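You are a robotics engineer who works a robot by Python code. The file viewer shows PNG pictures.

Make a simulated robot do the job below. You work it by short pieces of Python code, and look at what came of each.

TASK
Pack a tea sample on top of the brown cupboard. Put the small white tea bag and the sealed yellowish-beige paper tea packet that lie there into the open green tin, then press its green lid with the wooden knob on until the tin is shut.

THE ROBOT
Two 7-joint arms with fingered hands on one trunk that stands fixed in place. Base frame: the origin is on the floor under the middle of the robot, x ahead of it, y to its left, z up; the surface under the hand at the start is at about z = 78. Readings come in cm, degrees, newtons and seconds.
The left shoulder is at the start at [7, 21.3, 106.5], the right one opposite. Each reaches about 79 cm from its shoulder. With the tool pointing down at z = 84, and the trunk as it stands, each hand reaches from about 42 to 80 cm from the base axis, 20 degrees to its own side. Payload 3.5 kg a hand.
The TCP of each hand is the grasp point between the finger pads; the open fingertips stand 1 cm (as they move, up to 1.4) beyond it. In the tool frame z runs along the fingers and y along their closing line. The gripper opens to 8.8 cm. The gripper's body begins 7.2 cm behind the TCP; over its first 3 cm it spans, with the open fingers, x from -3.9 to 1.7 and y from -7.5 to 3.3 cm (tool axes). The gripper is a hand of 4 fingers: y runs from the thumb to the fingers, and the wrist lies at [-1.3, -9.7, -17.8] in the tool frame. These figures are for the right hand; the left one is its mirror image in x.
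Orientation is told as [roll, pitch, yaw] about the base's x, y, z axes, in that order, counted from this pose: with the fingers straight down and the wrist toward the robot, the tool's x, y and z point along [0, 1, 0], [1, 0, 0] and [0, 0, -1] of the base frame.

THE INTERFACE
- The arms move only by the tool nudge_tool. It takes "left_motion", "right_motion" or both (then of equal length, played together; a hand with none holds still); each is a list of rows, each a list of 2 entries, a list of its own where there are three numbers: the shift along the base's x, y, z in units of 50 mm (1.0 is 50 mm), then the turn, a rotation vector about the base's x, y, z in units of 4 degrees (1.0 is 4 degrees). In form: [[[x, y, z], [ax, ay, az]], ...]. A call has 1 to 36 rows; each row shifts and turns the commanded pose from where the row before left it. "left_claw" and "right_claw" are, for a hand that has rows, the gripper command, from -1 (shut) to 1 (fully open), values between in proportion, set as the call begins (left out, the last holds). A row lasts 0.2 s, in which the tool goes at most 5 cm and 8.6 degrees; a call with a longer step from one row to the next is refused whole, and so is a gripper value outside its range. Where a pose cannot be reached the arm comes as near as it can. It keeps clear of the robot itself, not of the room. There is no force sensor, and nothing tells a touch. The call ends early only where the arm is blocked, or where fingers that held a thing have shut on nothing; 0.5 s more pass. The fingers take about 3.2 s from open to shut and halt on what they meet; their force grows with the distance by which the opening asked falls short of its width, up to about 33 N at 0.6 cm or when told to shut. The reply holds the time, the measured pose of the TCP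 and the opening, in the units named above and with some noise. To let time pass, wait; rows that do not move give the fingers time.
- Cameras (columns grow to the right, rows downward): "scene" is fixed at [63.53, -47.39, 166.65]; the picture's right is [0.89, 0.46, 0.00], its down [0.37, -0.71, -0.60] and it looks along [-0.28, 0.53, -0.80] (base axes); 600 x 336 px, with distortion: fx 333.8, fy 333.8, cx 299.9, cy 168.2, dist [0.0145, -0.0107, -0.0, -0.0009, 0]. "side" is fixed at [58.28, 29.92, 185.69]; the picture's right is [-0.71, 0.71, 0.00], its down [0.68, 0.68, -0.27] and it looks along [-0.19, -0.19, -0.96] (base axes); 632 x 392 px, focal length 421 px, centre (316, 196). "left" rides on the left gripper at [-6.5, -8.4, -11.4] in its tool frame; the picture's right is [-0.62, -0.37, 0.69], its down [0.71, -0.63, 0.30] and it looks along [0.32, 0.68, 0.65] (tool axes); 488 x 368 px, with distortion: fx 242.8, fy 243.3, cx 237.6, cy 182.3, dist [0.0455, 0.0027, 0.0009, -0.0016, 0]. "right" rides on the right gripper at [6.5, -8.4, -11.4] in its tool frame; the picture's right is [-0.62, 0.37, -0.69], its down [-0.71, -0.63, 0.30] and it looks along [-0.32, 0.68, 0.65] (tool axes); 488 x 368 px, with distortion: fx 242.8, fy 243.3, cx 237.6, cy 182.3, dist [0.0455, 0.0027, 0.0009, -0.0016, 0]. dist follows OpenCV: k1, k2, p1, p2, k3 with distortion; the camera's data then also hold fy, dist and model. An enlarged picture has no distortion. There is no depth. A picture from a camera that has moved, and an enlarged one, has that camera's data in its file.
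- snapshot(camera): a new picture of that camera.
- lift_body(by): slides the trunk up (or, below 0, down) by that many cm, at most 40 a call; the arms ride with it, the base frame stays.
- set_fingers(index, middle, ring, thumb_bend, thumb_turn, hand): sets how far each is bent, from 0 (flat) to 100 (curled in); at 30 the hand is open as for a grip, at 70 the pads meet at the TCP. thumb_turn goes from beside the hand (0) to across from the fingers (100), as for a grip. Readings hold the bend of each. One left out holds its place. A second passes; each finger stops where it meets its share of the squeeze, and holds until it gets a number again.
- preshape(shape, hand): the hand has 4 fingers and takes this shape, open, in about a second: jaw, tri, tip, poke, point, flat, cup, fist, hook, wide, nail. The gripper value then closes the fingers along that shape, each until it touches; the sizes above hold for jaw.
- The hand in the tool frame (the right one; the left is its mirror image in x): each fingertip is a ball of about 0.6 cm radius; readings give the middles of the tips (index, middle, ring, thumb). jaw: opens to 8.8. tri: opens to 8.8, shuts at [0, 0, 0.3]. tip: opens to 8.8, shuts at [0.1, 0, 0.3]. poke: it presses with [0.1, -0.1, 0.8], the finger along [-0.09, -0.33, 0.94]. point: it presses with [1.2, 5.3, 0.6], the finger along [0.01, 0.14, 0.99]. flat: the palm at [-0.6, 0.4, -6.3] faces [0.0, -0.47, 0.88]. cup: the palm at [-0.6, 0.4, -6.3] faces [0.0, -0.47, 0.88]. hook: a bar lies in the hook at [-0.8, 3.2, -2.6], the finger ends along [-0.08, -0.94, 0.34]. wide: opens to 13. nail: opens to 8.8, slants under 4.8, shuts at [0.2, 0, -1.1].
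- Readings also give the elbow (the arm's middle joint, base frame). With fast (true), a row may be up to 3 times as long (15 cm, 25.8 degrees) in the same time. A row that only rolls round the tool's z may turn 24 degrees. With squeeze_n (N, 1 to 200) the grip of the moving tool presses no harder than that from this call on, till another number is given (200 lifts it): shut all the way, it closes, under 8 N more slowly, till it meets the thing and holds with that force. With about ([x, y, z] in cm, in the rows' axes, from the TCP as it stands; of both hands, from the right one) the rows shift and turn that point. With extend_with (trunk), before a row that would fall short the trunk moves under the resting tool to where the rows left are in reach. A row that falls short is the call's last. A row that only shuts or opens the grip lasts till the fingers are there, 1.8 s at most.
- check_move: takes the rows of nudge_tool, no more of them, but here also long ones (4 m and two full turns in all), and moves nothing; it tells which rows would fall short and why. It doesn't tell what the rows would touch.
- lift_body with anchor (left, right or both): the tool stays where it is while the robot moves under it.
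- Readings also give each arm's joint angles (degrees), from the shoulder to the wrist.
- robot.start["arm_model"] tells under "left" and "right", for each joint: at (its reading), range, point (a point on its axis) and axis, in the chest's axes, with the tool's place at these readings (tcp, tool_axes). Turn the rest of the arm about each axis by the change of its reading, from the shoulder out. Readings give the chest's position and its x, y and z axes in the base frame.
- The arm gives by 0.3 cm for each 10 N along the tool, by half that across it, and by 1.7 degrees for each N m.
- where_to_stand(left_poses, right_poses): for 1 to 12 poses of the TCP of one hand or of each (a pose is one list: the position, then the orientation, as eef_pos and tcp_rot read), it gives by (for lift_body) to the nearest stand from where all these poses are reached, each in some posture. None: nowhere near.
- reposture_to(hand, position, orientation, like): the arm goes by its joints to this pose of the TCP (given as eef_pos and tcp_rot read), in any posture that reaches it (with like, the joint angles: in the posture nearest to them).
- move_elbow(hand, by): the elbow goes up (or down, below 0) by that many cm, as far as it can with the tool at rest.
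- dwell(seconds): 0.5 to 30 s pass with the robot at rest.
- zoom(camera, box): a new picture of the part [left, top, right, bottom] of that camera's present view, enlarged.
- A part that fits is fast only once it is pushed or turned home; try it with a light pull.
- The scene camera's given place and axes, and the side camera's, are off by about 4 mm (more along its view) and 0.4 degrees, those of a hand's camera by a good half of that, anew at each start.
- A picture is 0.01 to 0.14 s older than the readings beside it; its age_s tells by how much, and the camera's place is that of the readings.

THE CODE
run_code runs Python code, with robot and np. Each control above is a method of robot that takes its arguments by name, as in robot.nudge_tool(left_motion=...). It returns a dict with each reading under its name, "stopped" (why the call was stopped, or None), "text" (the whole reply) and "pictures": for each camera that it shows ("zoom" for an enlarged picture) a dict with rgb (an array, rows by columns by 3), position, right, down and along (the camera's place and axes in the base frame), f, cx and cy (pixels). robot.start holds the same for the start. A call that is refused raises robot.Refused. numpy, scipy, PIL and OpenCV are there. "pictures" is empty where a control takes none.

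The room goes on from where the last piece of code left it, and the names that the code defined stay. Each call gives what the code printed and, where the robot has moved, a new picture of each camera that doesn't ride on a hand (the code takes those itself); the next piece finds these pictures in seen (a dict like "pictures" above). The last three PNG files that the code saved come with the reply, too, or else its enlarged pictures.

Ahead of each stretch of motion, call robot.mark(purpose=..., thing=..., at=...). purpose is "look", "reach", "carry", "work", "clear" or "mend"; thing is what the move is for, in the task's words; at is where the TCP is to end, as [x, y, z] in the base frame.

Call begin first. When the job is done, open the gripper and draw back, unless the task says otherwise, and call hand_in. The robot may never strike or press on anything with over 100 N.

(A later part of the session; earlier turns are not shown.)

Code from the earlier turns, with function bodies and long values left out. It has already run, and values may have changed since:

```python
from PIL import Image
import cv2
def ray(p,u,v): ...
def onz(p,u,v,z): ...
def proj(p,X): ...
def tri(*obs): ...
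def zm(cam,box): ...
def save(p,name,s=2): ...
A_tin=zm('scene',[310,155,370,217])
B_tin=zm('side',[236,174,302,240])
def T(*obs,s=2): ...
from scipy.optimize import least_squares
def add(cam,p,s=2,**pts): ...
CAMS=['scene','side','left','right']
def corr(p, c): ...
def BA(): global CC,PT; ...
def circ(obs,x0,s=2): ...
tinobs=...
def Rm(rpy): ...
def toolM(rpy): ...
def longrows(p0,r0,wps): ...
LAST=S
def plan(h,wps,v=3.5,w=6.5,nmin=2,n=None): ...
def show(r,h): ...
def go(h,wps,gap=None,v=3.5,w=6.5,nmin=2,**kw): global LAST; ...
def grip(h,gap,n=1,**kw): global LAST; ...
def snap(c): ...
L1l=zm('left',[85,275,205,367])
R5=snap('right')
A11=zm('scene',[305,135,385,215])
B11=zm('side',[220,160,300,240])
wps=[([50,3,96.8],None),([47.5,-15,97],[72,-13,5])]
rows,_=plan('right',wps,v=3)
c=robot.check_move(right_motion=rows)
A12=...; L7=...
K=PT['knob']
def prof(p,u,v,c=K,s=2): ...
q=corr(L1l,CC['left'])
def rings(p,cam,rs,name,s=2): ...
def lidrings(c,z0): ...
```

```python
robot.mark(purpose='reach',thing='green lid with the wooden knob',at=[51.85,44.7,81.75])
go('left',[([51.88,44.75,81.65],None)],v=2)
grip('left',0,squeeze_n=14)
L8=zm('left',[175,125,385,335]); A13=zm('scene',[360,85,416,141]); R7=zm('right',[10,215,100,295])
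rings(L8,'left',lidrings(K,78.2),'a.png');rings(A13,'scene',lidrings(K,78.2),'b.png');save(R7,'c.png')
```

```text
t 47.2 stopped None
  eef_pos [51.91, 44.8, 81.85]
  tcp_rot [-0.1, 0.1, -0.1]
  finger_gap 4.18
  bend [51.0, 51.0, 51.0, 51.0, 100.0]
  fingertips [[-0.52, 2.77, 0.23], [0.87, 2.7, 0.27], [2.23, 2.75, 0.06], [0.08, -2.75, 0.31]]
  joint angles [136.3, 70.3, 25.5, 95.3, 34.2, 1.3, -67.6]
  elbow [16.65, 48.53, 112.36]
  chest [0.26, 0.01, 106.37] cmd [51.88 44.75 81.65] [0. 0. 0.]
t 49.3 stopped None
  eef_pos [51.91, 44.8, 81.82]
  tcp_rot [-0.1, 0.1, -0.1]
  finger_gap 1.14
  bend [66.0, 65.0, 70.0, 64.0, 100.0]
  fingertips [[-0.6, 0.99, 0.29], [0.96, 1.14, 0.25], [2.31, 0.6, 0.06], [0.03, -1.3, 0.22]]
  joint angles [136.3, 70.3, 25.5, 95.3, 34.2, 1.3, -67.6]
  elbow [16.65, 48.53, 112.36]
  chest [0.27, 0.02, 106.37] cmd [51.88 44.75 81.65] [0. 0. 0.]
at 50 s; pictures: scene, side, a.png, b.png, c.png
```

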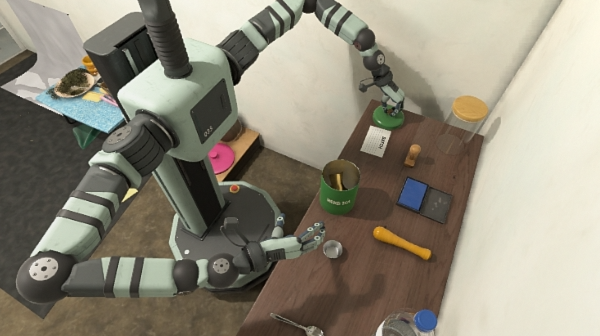

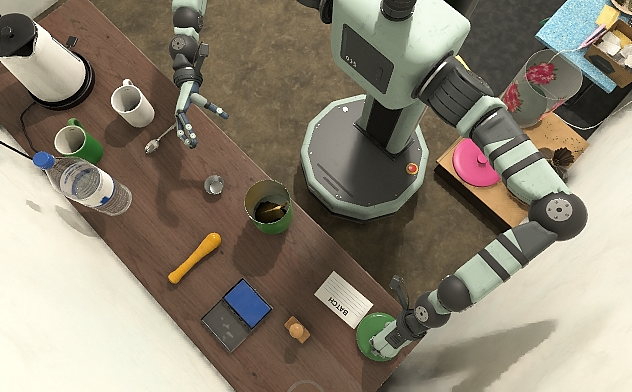

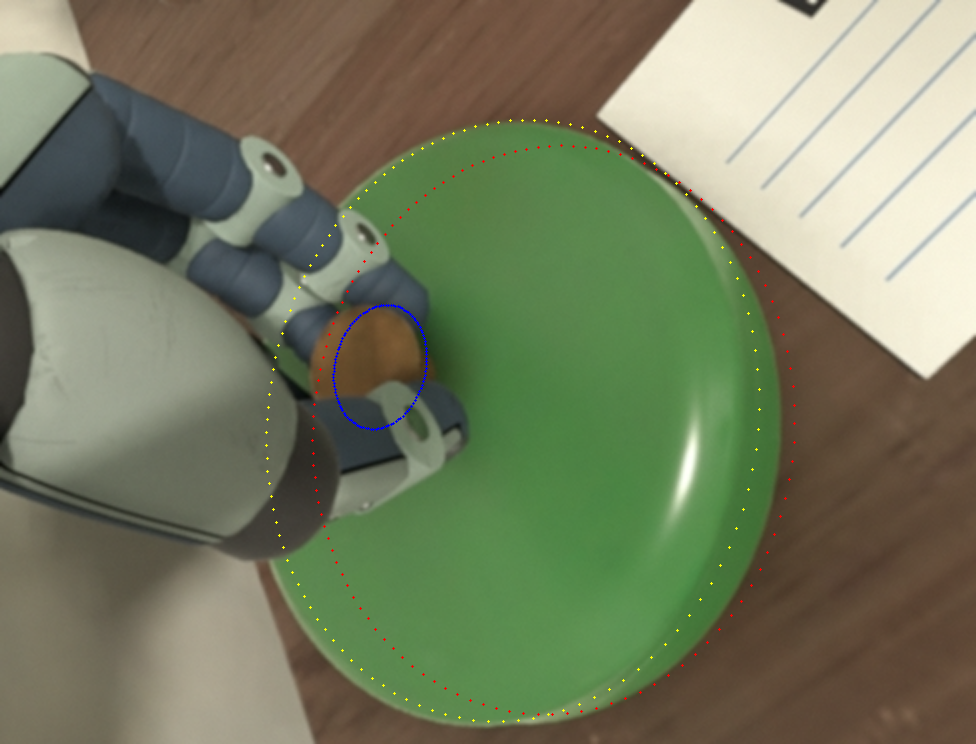

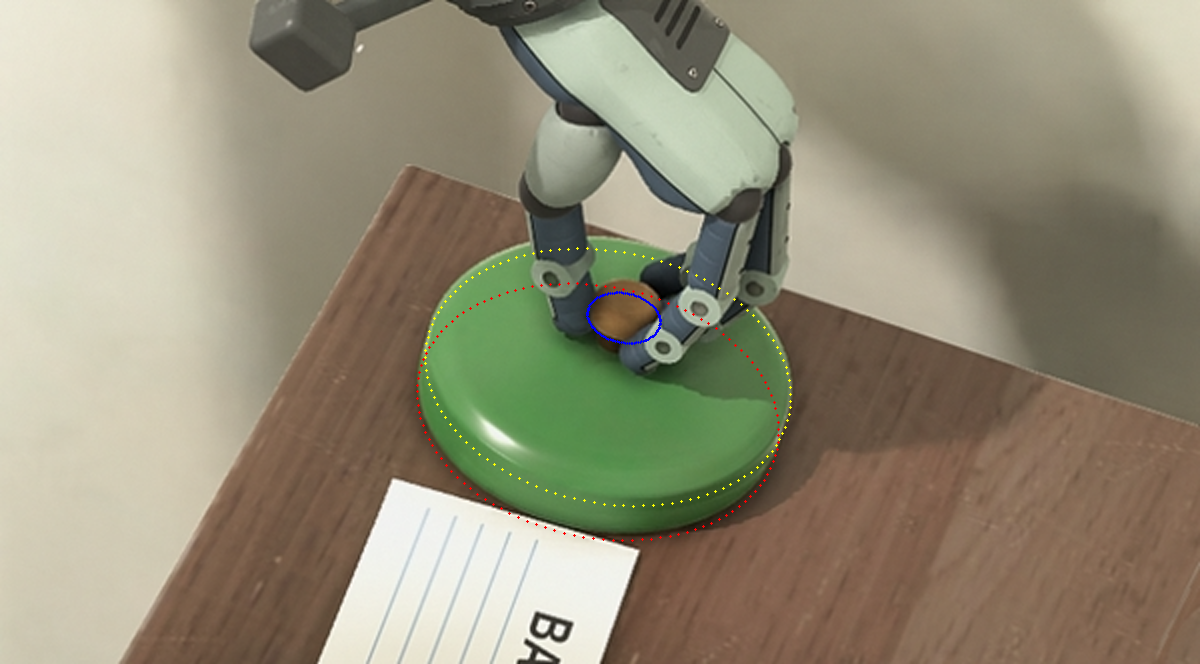

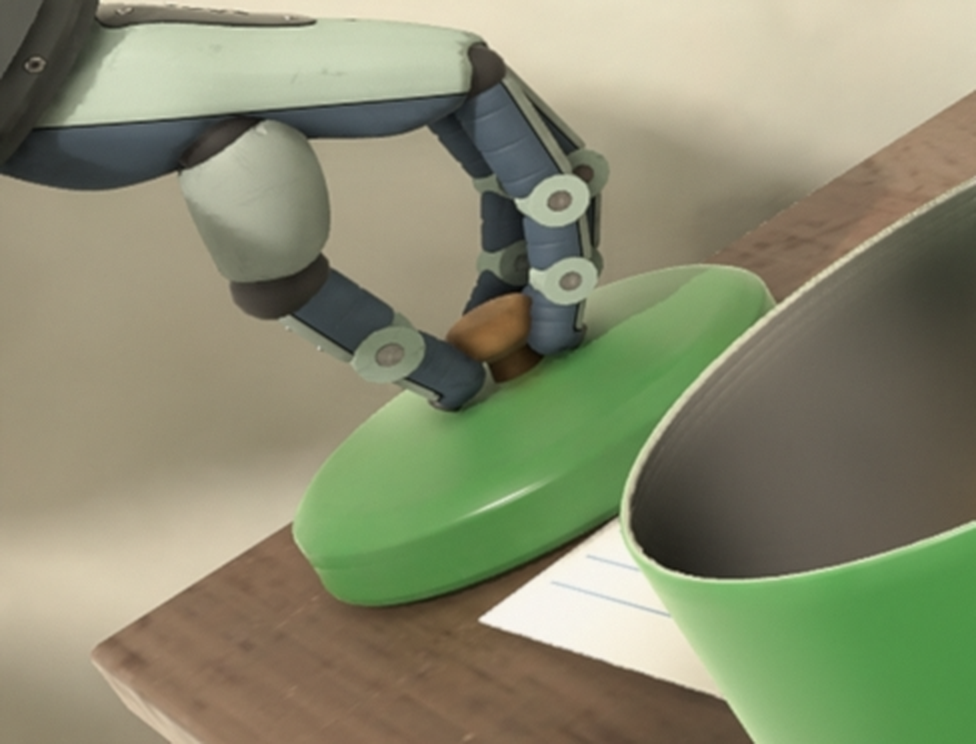

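```python
TIN,_=circ(tinobs,[50,3,92,5.7]); print(TIN,_)
A_t2=zm('scene',[305,140,381,216]); B_t2=zm('side',[230,165,306,241]); R_t2=zm('right',[45,190,185,310])
robot.mark(purpose='carry',thing='green lid with the wooden knob',at=[49.1,4.7,96.5])
go('left',[([51.85,44.3,86],None),([51,33,96],None),([49.8,16,98],None),([49.15,4.7,96.5],None)],v=3.2)
L9=zm('left',[175,125,415,345]); A14=zm('scene',[305,140,381,216]); R8=zm('right',[45,190,185,310]); B14=zm('side',[230,165,306,241])
save(L9,'a.png');save(A14,'b.png');save(R8,'c.png')
```

```text
[49.05  4.86 91.64  5.24] 0.14529268883276725
t 57.0 stopped None
  eef_pos [49.04, 4.64, 96.57]
  tcp_rot [-0.1, 0.1, -0.1]
  finger_gap 1.12
  bend [67.0, 66.0, 70.0, 64.0, 100.0]
  fingertips [[-0.49, 0.96, 0.31], [0.86, 1.1, 0.35], [2.31, 0.6, 0.06], [0.03, -1.3, 0.22]]
  joint angles [140.9, 12.4, 58.6, 112.3, 58.9, -2.4, 6.7]
  elbow [26.74, 25.14, 128.19]
  chest [0.33, -0.12, 106.51] cmd [49.15  4.7  96.5 ] [0. 0. 0.]
at 58 s; pictures: scene, side, a.png, b.png, c.png
```

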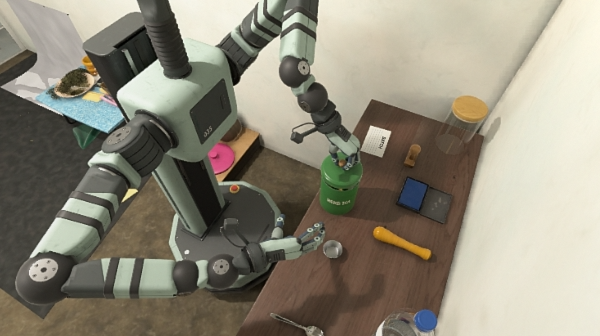

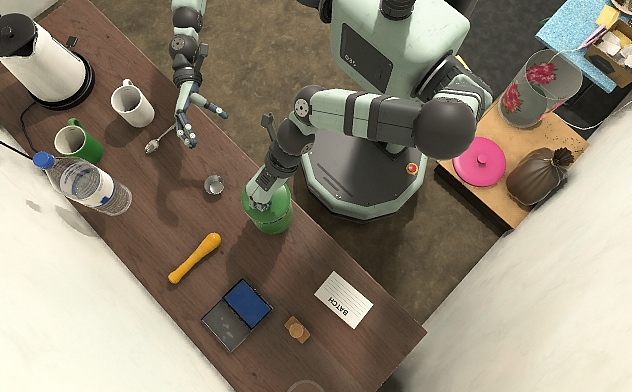

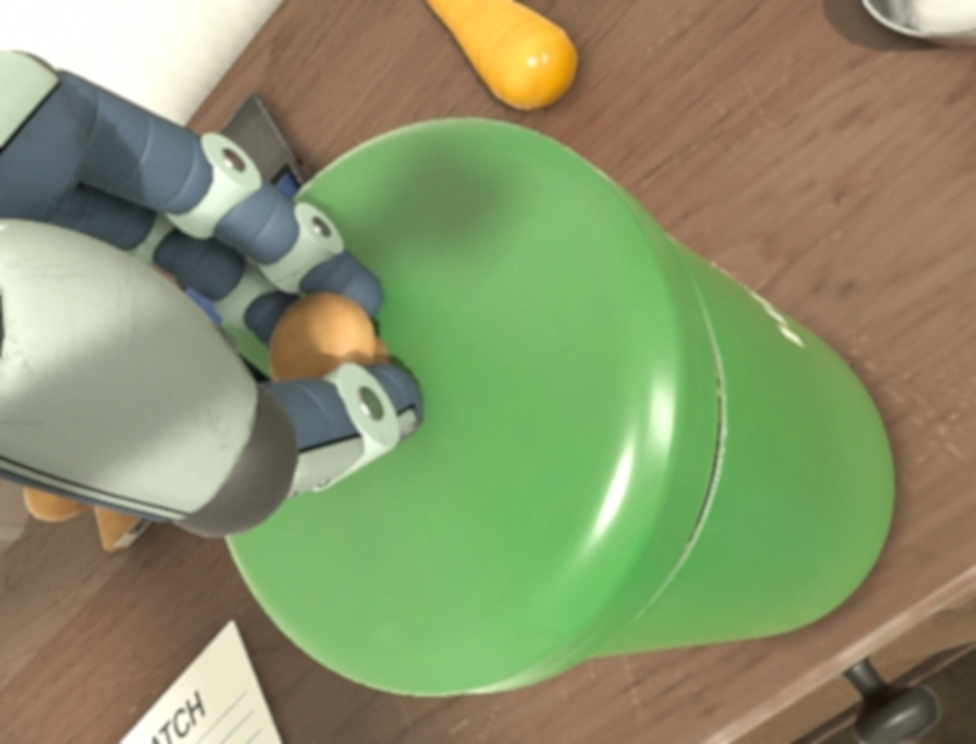

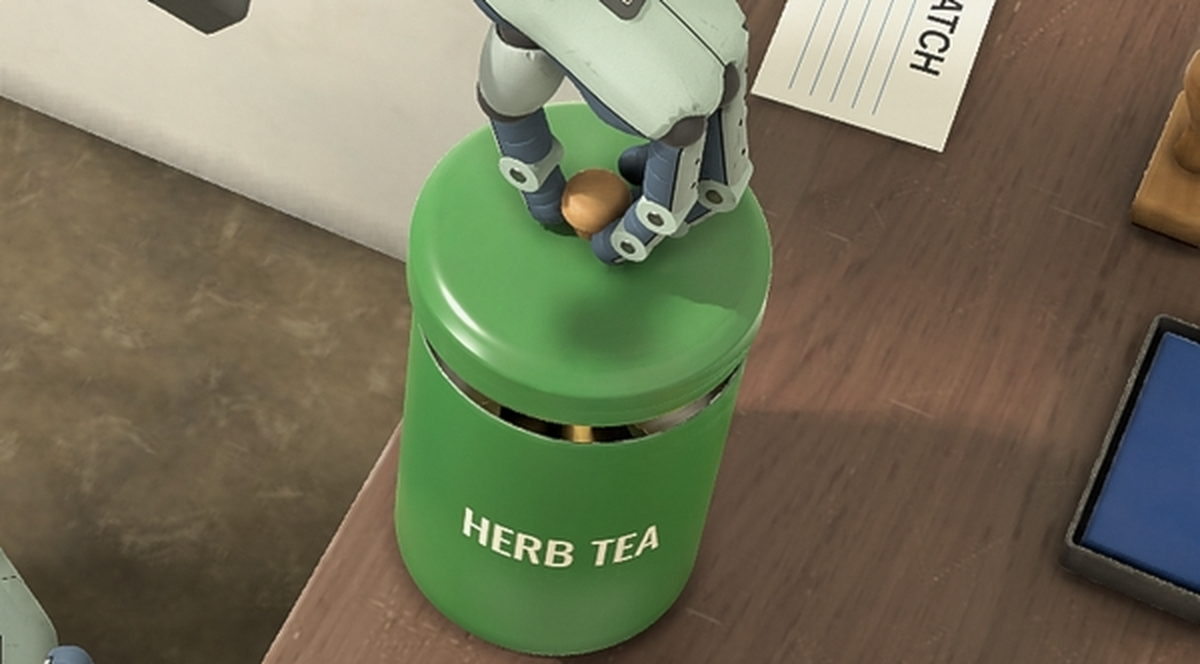

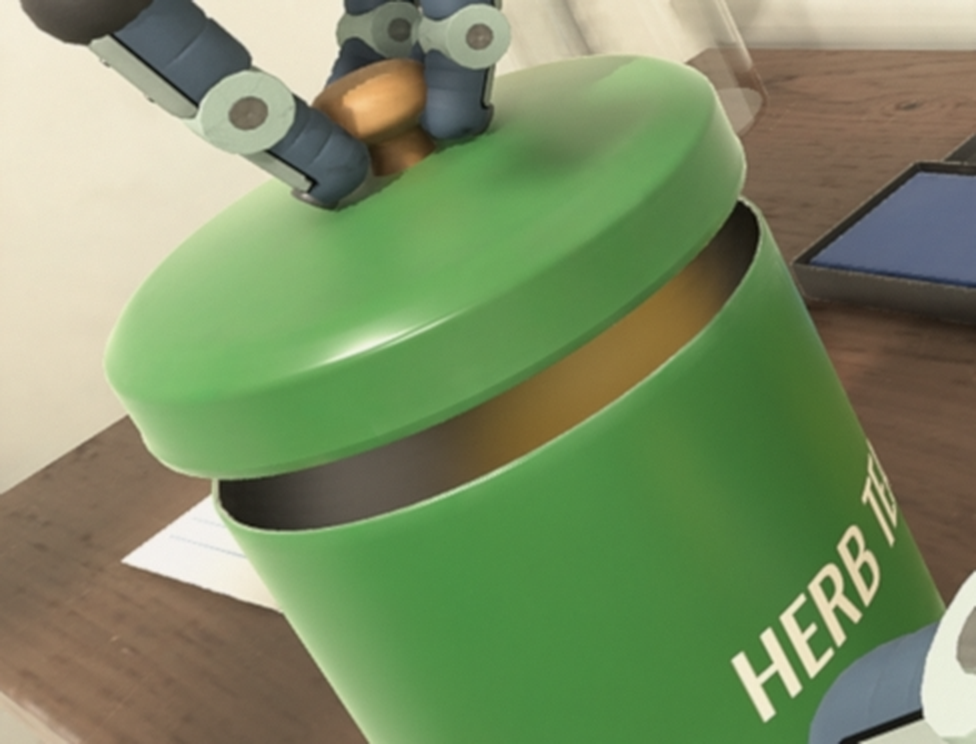

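```python
kn,res=T((corr(L9,CC['left']),323,343),(corr(A14,CC['scene']),596,201),(corr(R8,CC['right']),374,101)); print(kn,res)
tr=[([TIN[0],TIN[1],TIN[2]],TIN[3],(255,0,255))]
lr=lidrings(kn,kn[2]-3.85)
rings(B14,'side',tr+lr,'a.png');rings(A14,'scene',tr+lr,'b.png');rings(R8,'right',tr+lr,'c.png')
```

```text
[48.99  4.65 96.98] [0.1, 0.08, 0.09]
at 58 s; pictures: a.png, b.png, c.png
```

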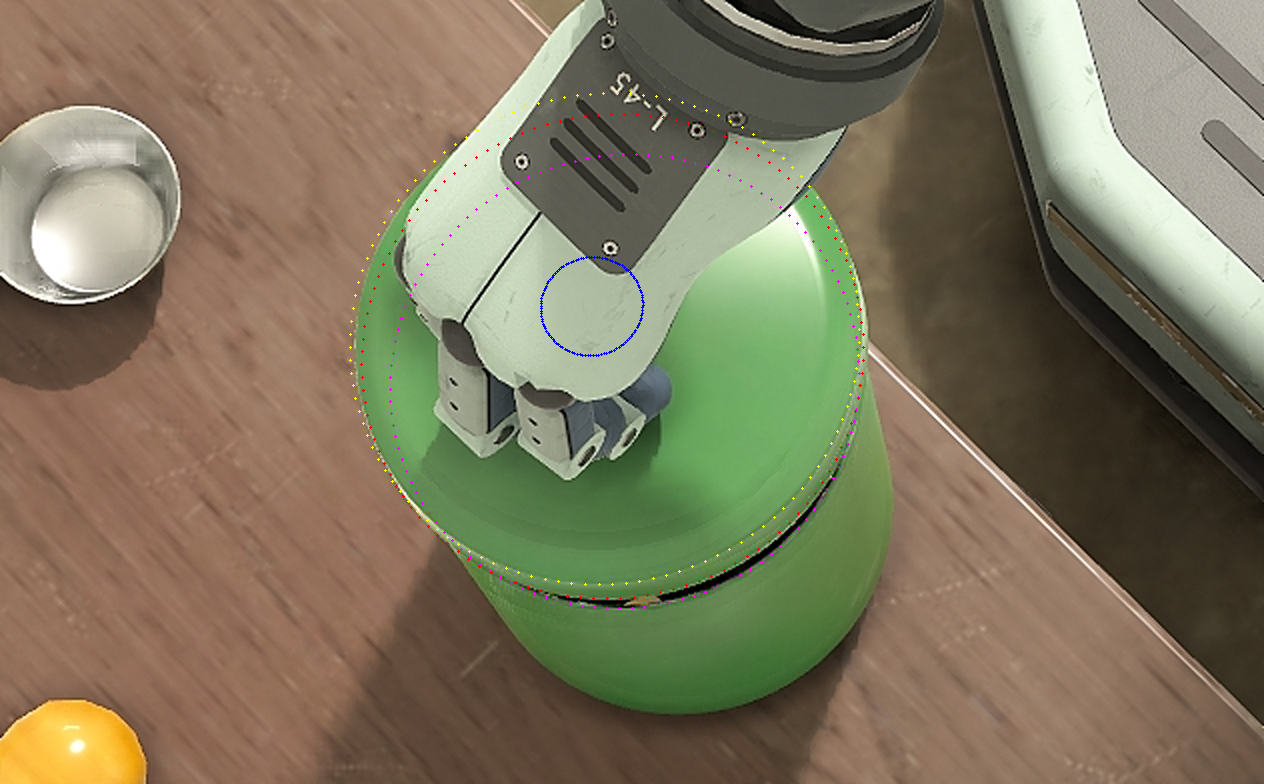

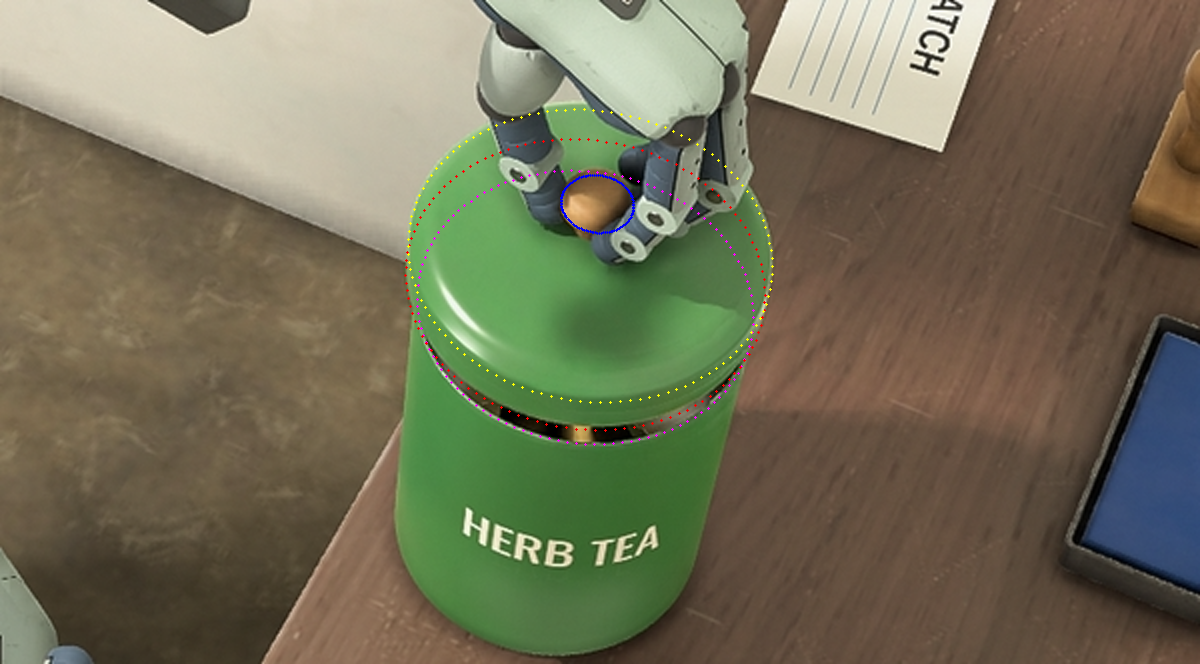

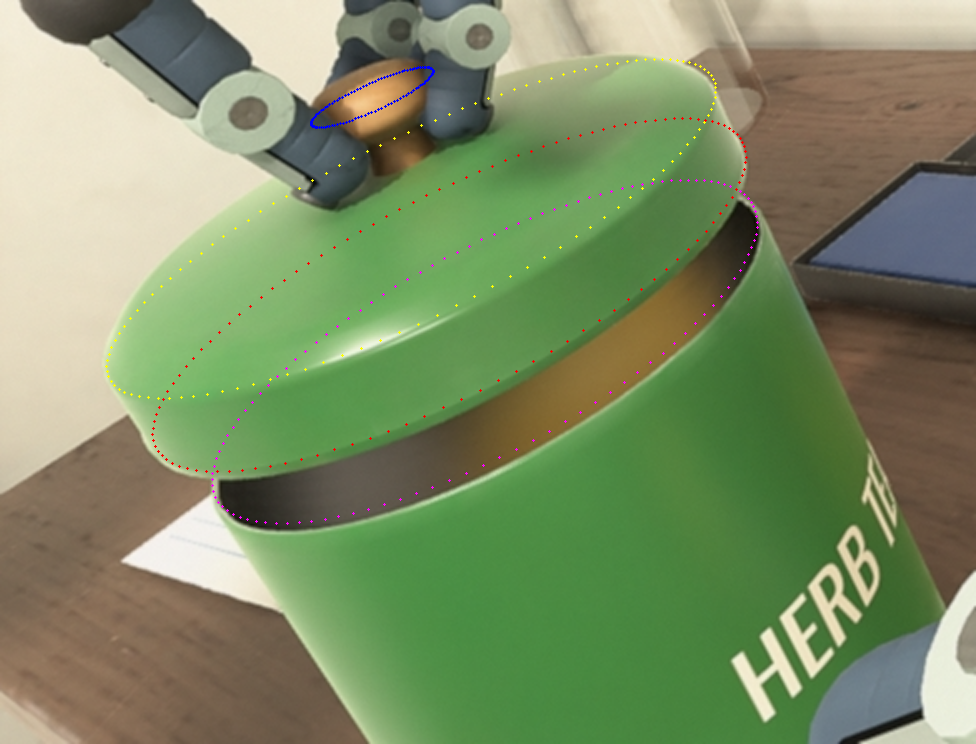

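```python
def sil(q,u,v,c,n,prof_,s=2):
    # signed outside distance of the ray from a stack of circles (r,h) on axis n through c, in px of the 2x picture
    a=np.linspace(0,2*np.pi,360,endpoint=False)
    e1=np.cross([0,1,0],n);e1/=np.linalg.norm(e1);e2=np.cross(n,e1)
    P=np.vstack([c+h*n+r*(np.outer(np.cos(a),e1)+np.outer(np.sin(a),e2)) for r,h in prof_])
    from scipy.spatial import ConvexHull
    H=ConvexHull(proj(q,P)*s).equations
    return (np.c_[u,v]@H[:,:2].T+H[:,2]).max(1)
rimo=[('scene',A_tin,tinobs[0][2]),('side',B_tin,tinobs[1][2]),('right',R8,[(216,492),(232,519),(290,531),(400,512),(500,470),(600,411),(700,333),(752,262),(758,222)]),('left',L9,[(716,350),(723,420),(712,495),(680,565)])]
lido=[('scene',A14,[(406,262),(773,255),(570,102),(450,150),(580,425),(500,404),(445,362),(660,418),(720,384)]),
      ('side',B14,[(356,345),(372,255),(410,192),(375,440),(410,505),(866,320),(845,240),(620,598),(700,584),(780,539),(560,592)]),
      ('right',R8,[(122,405),(140,435),(170,468),(240,479),(320,465),(420,433),(520,384),(620,319),(700,253),(746,170),(729,120)]),
      ('left',L9,[(718,420),(708,490),(580,157),(630,198),(540,683),(470,118),(430,695)])]
kno=[('left',L9,(323,343)),('scene',A14,(596,201)),('right',R8,(374,101))]
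def fitlid(rimo,lido,kno,z0):
    def f(x):
        c=x[:3]; n=np.array([x[3],x[4],1.]); n/=np.linalg.norm(n); rr=x[5]; hh=x[6]
        cc={k:CC[k]+np.r_[x[8+3*i:11+3*i],0,0,0] for i,k in enumerate(CAMS)}
        out=[x[8:]/0.2,[(rr-5.5)/0.1,(hh-1.6)/0.1,(x[7]-3.85)/0.05]]
        for k,p,pts in rimo:
            pts=np.array(pts,float); out.append(sil(corr(p,cc[k]),pts[:,0],pts[:,1],TIN[:3],np.array([0,0,1.]),[(TIN[3],0)])/1.5)
        for k,p,pts in lido:
            pts=np.array(pts,float); out.append(sil(corr(p,cc[k]),pts[:,0],pts[:,1],c,n,[(rr-0.08,0),(rr,0.2),(rr,hh),(rr-0.3,hh+0.25)])/1.5)
        for k,p,uv in kno: out.append((proj(corr(p,cc[k]),c+x[7]*n)[0]*2-uv)/2.5)
        return np.concatenate(out)
    r=least_squares(f,np.r_[TIN[0],TIN[1],z0,0,0,5.5,1.6,3.85,np.zeros(12)],diff_step=None)
    print('lid-rim',r.x[:3]-TIN[:3],'tilt deg',np.degrees(r.x[3:5]),'r,h',r.x[5:8],'cams',r.x[8:],'max res',np.abs(r.fun).max()); return r.x
X=fitlid(rimo,lido,kno,93.1)
```

```text
lid-rim [-0.08 -0.1   1.45] tilt deg [ 0.44 -1.12] r,h [5.54 1.59 3.93] cams [ 0.    0.03 -0.1  -0.04  0.04 -0.01 -0.   -0.08 -0.11 -0.06 -0.17 -0.02] max res 3.6238783051293466
at 58 s; pictures: none, as the robot has not moved
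```

```python
robot.mark(purpose='carry',thing='green lid with the wooden knob',at=[49.2,4.87,95.2])
go('left',[([49.2,4.87,95.2],[-1.0,-0.4,0])],v=1)
L10=zm('left',[175,125,415,345]); A15=zm('scene',[305,140,381,216]); R9=zm('right',[45,190,185,310]); B15=zm('side',[230,165,306,241])
lr=[([TIN[0],TIN[1],TIN[2]+0.2],5.46,(255,0,0)),([TIN[0],TIN[1],TIN[2]+1.8],5.54,(255,255,0)),([TIN[0],TIN[1],TIN[2]+4.1],1.08,(0,0,255))]
CC0=dict(CC); CC={k:CC0[k]+np.r_[X[8+3*i:11+3*i],0,0,0] for i,k in enumerate(CAMS)}
rings(B15,'side',lr,'a.png');rings(A15,'scene',lr,'b.png');rings(R9,'right',lr,'c.png')
```

```text
t 60.2 stopped None
  eef_pos [48.94, 4.91, 95.28]
  tcp_rot [-0.8, -0.3, 0.1]
  finger_gap 1.12
  bend [67.0, 66.0, 70.0, 64.0, 100.0]
  fingertips [[-0.49, 0.96, 0.31], [0.86, 1.1, 0.35], [2.31, 0.6, 0.06], [0.03, -1.3, 0.22]]
  joint angles [139.6, 13.3, 57.6, 113.9, 57.7, 0.5, 7.5]
  elbow [27.07, 25.44, 127.76]
  chest [0.34, -0.12, 106.51] cmd [49.2   4.87 95.2 ] [-1.  -0.4  0. ]
at 61 s; pictures: scene, side, a.png, b.png, c.png
```

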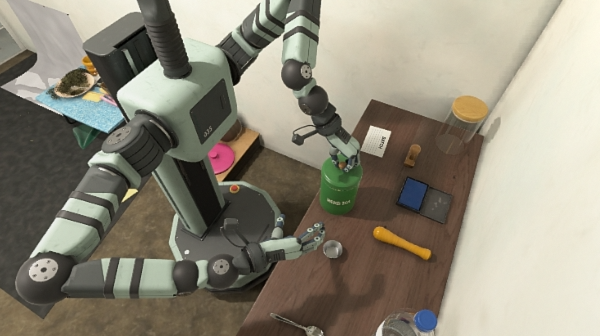

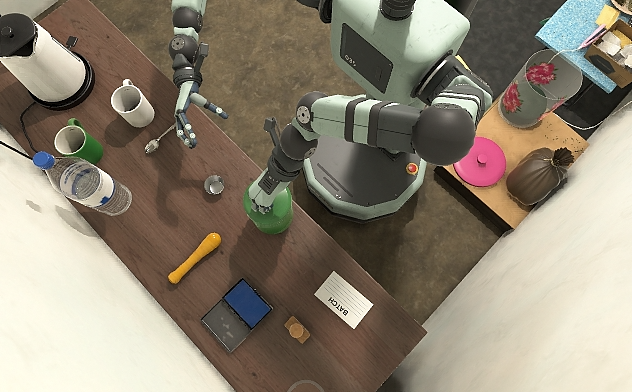

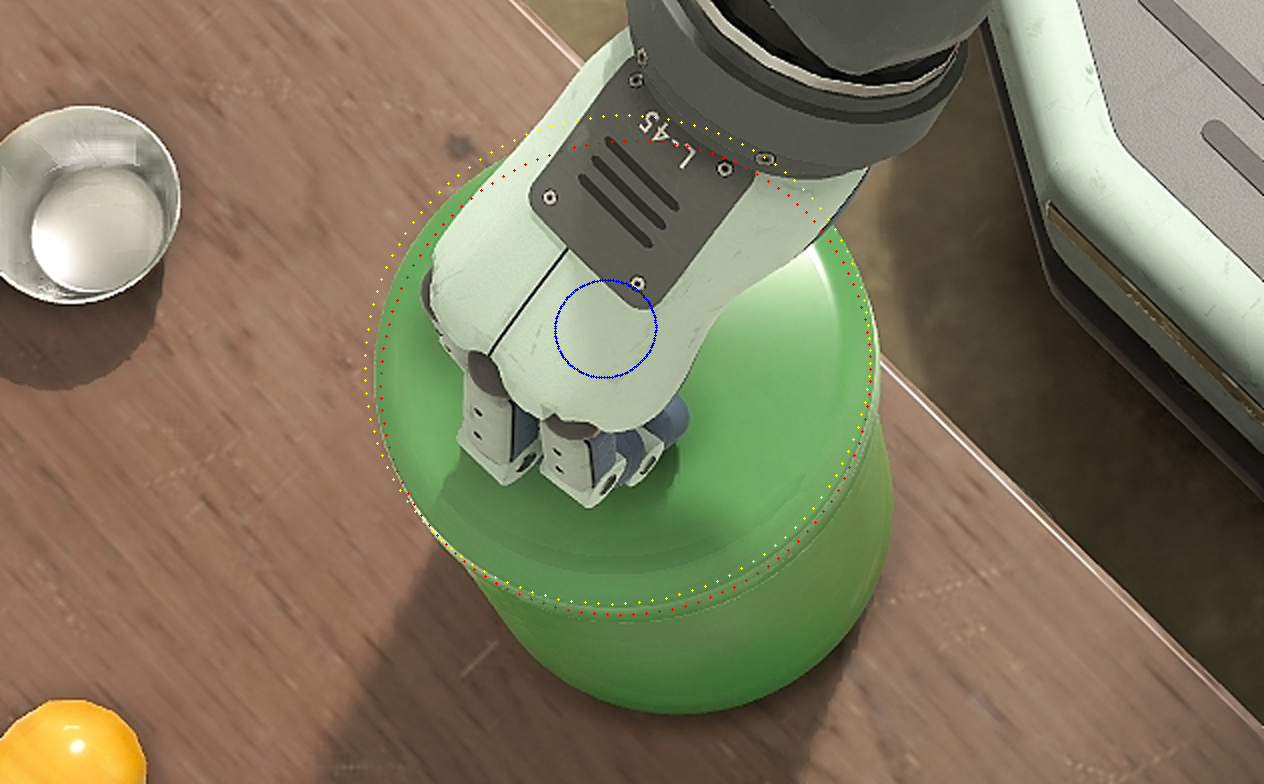

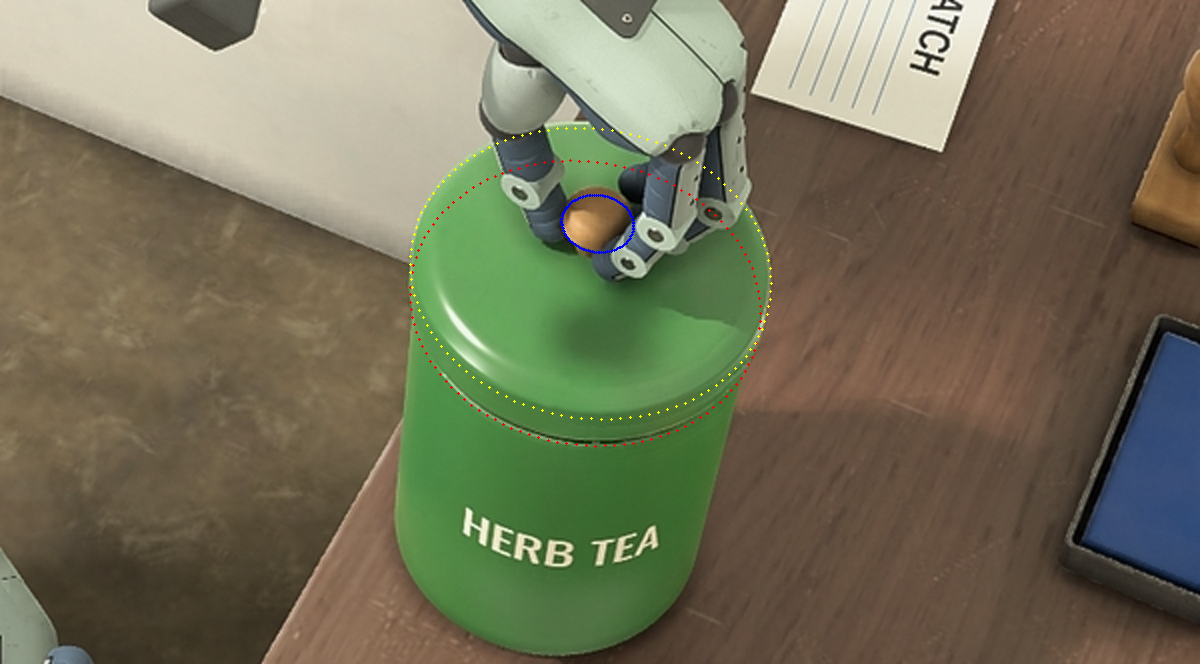

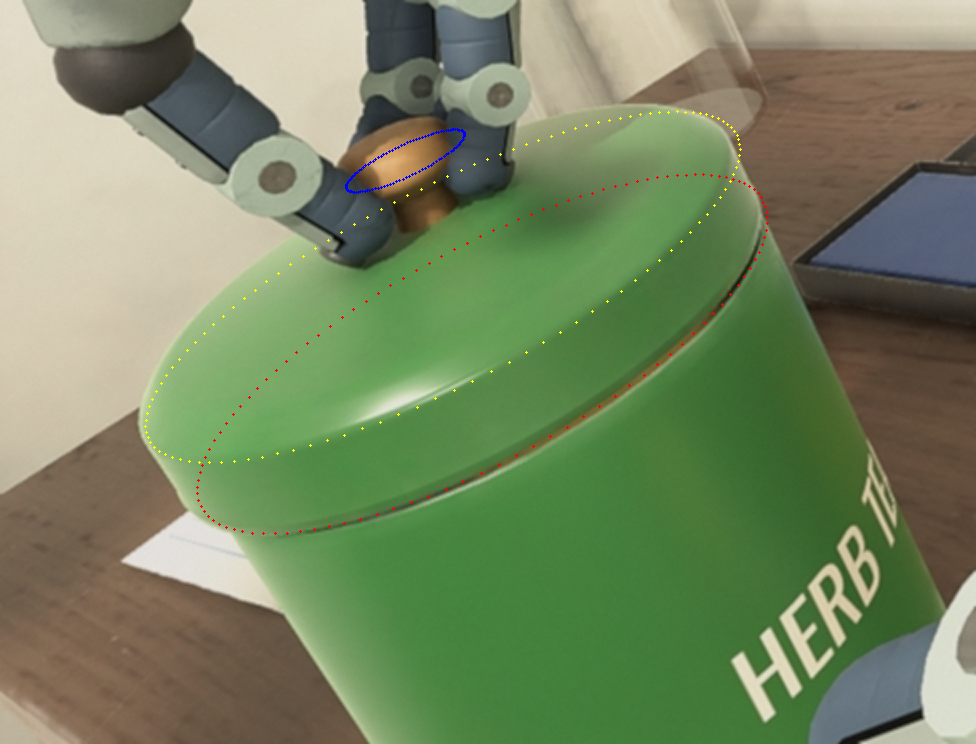

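```python
robot.mark(purpose='work',thing='green lid with the wooden knob',at=[49.3,4.76,93.7])
go('left',[([49.33,4.76,95.05],None),([49.33,4.76,93.7],None)],v=0.35)
L11=zm('left',[175,125,415,345]); A16=zm('scene',[305,140,381,216]); R10=zm('right',[45,190,185,310])
save(L11,'a.png');save(A16,'b.png');save(R10,'c.png')
```

```text
t 63.1 stopped None
  eef_pos [49.15, 4.8, 93.84]
  tcp_rot [-0.9, -0.2, 0.1]
  finger_gap 1.11
  bend [67.0, 66.0, 70.0, 64.0, 100.0]
  fingertips [[-0.67, 0.99, 0.31], [0.86, 1.1, 0.35], [2.31, 0.6, 0.06], [0.03, -1.3, 0.22]]
  joint angles [137.8, 12.5, 56.6, 114.0, 56.9, 2.7, 8.2]
  elbow [27.75, 25.3, 127.4]
  chest [0.31, -0.14, 106.51] cmd [49.33  4.76 93.7 ] [-1.  -0.4  0. ]
at 64 s; pictures: scene, side, a.png, b.png, c.png
```

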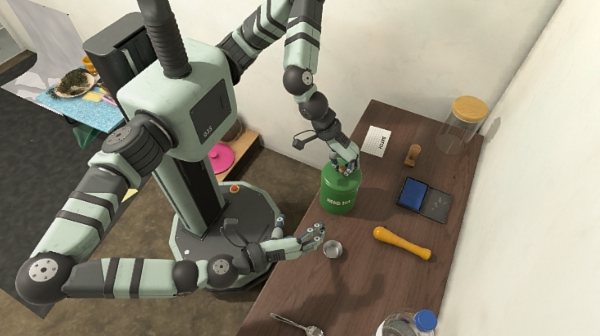

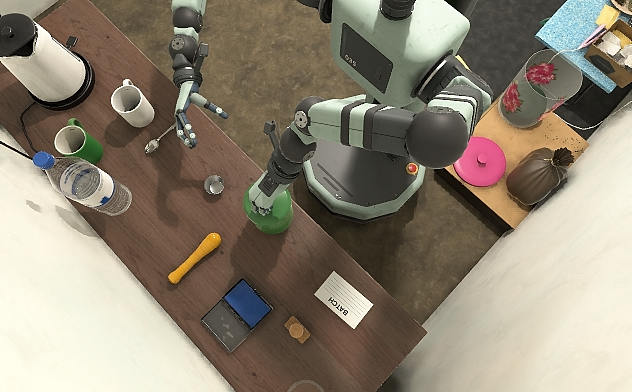

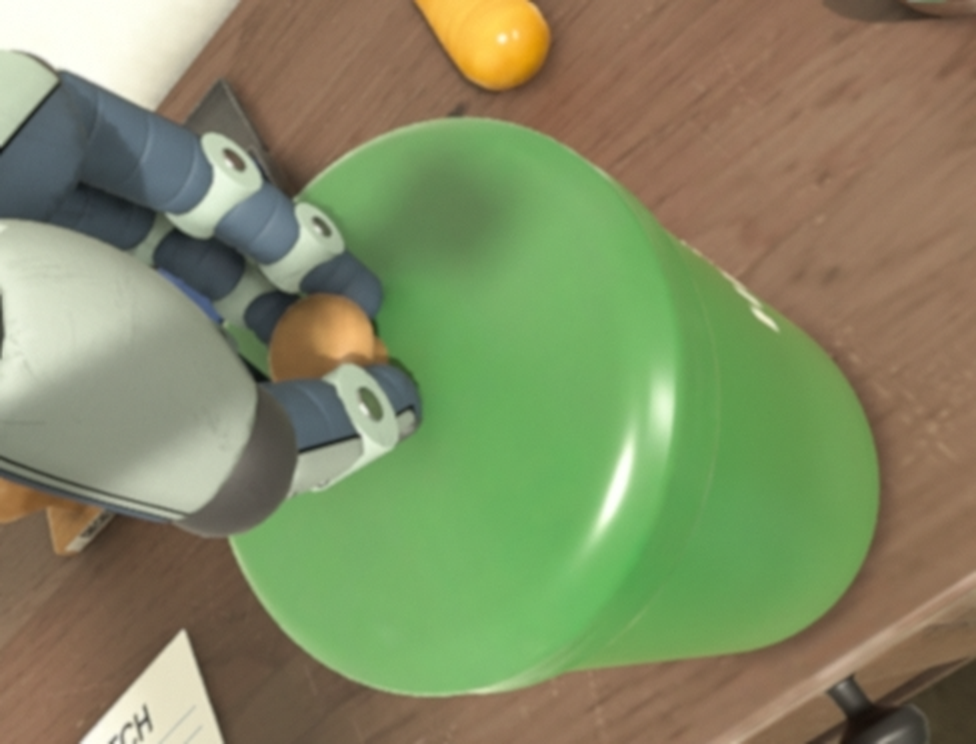

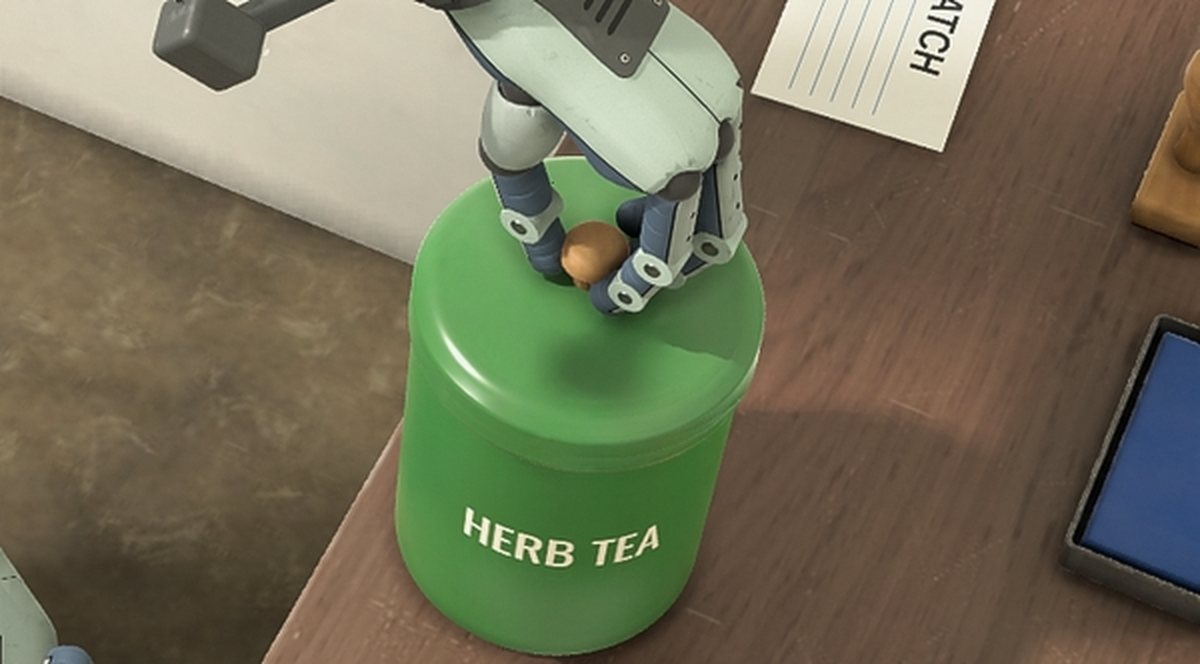

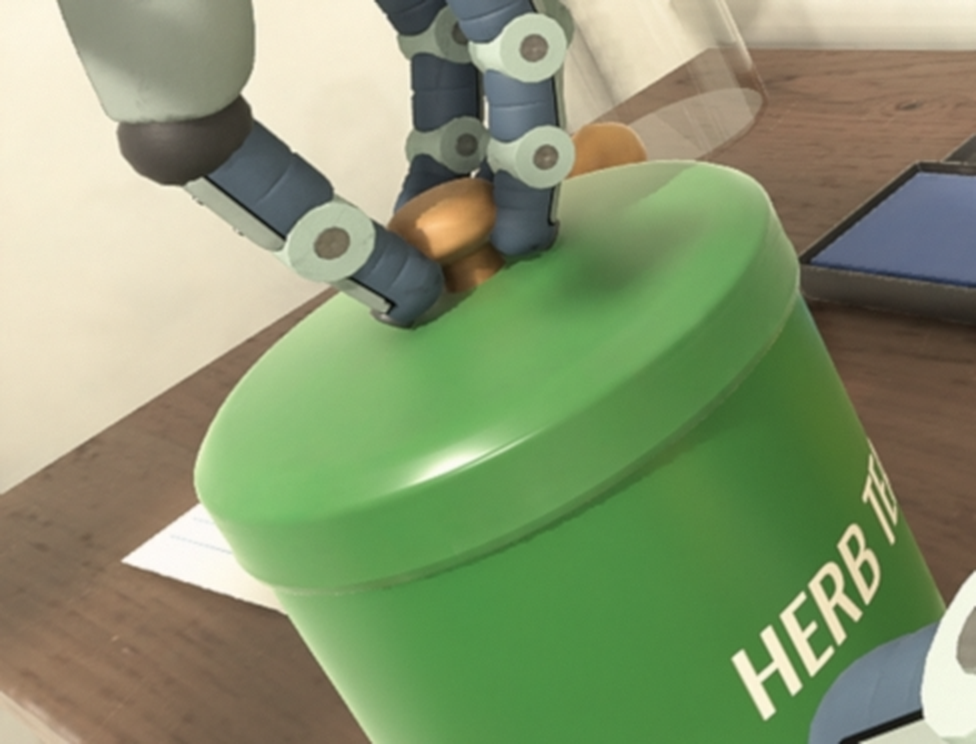

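```python
robot.mark(purpose='work',thing='green lid with the wooden knob',at=[49.3,4.76,92.6])
go('left',[([49.3,4.76,92.6],None)],v=0.35)
A17=zm('scene',[305,140,381,216]); R11=zm('right',[45,190,185,310]); R11b=zm('right',[95,285,205,367])
save(R11b,'a.png');save(A17,'b.png');save(R11,'c.png')
```

```text
t 65.5 stopped None
  eef_pos [49.09, 4.64, 93.65]
  tcp_rot [-1.2, -0.7, 0.0]
  finger_gap 1.12
  bend [67.0, 66.0, 70.0, 64.0, 100.0]
  fingertips [[-0.49, 0.99, 0.36], [0.86, 1.1, 0.35], [2.31, 0.6, 0.06], [0.03, -1.3, 0.22]]
  joint angles [137.4, 12.5, 56.4, 114.2, 56.4, 3.6, 8.5]
  elbow [27.87, 25.44, 126.99]
  chest [-0.03, -0.19, 106.48] cmd [49.3   4.76 92.6 ] [-1.  -0.4  0. ]
at 66 s; pictures: scene, side, a.png, b.png, c.png
```

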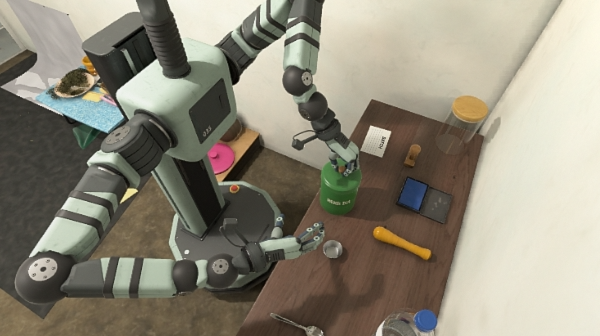

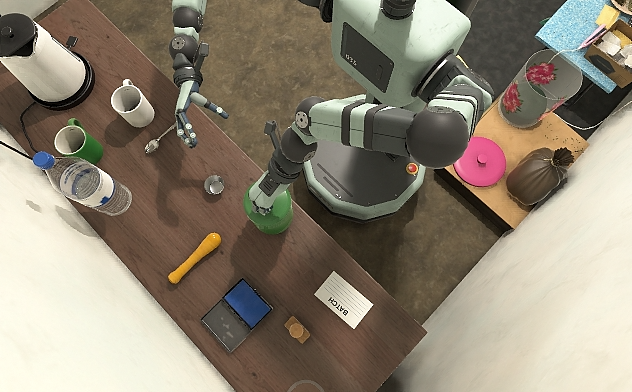

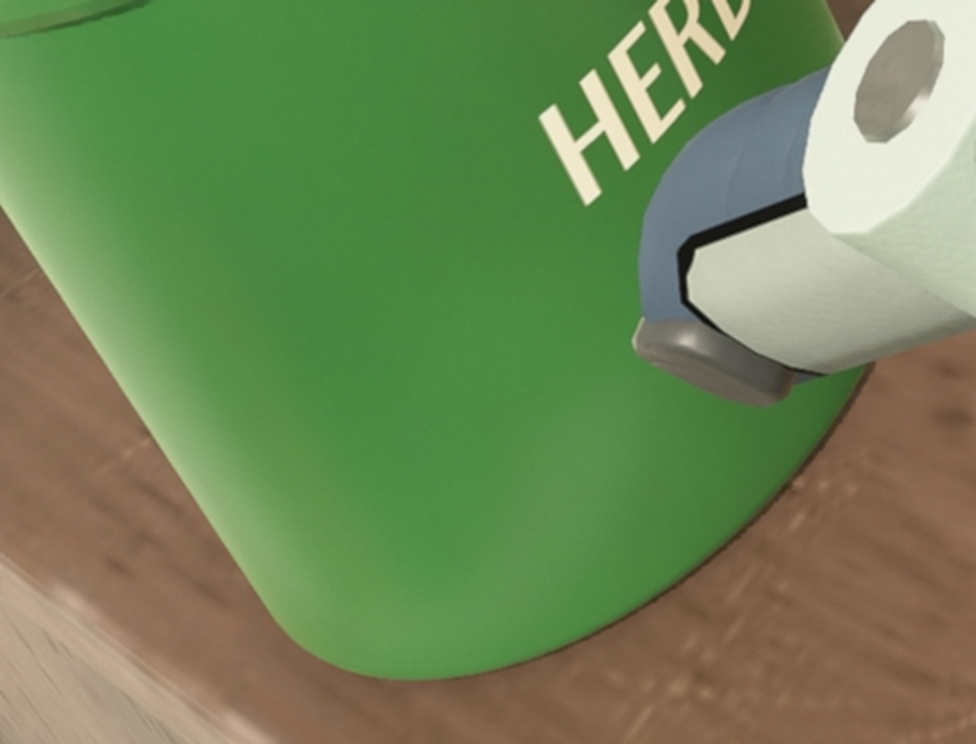

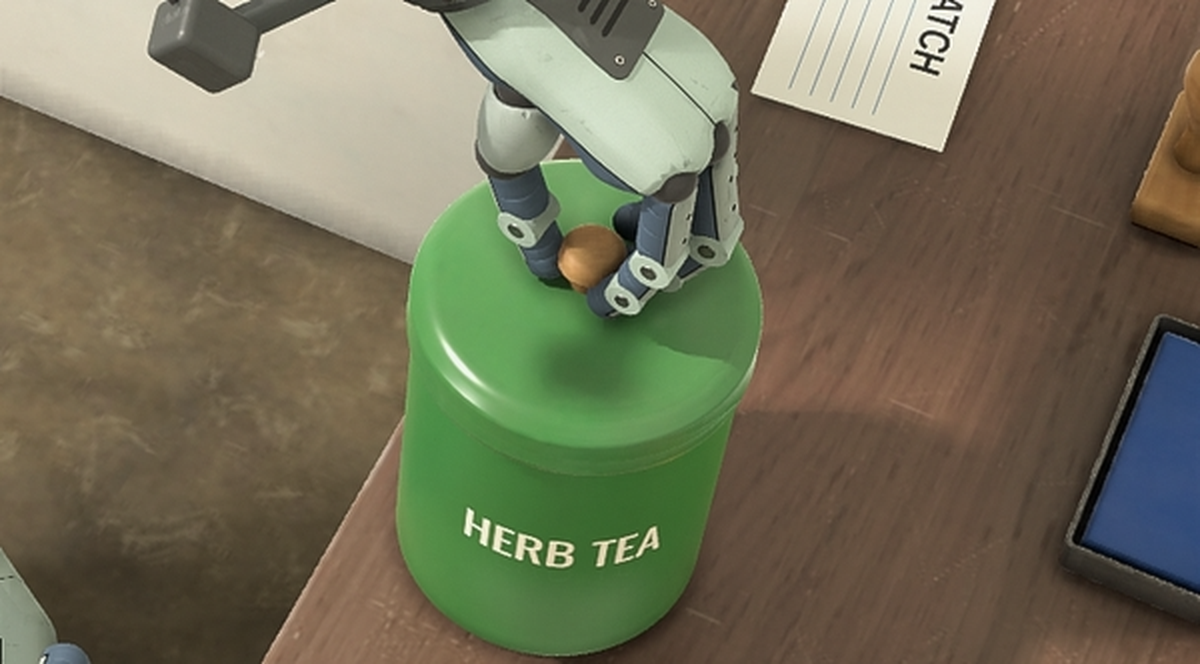

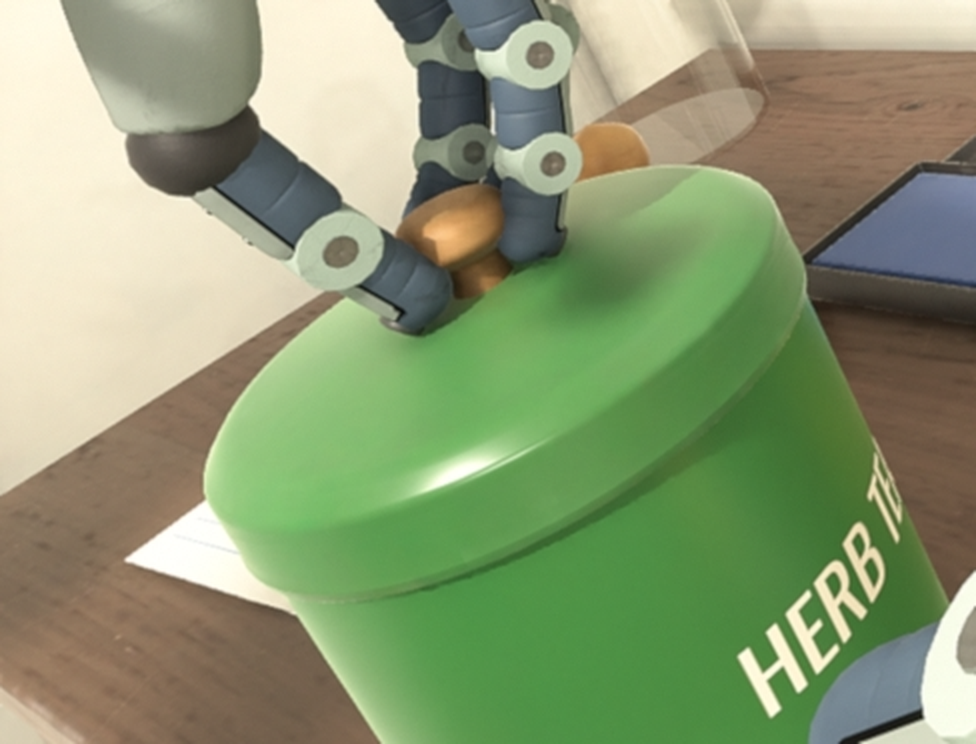

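```python
robot.mark(purpose='work',thing='green lid with the wooden knob',at=[49.25,4.76,94.5])
go('left',[([49.25,4.76,94.5],None)],v=0.6)
A18=zm('scene',[305,140,381,216]); R12=zm('right',[45,190,185,310]); R12b=zm('right',[95,285,205,367])
save(R12b,'a.png');save(A18,'b.png');save(R12,'c.png')
```

```text
t 68.1 stopped None
  eef_pos [48.96, 4.78, 94.68]
  tcp_rot [-0.8, -0.4, 0.0]
  finger_gap 1.05
  bend [68.0, 66.0, 70.0, 65.0, 100.0]
  fingertips [[-0.55, 0.89, 0.27], [0.86, 1.1, 0.35], [2.31, 0.6, 0.06], [0.03, -1.3, 0.22]]
  joint angles [139.1, 12.7, 57.0, 114.2, 57.0, 1.6, 8.3]
  elbow [27.3, 25.53, 127.55]
  chest [0.35, -0.21, 106.67] cmd [49.25  4.76 94.5 ] [-1.  -0.4  0. ]
at 69 s; pictures: scene, side, a.png, b.png, c.png
```

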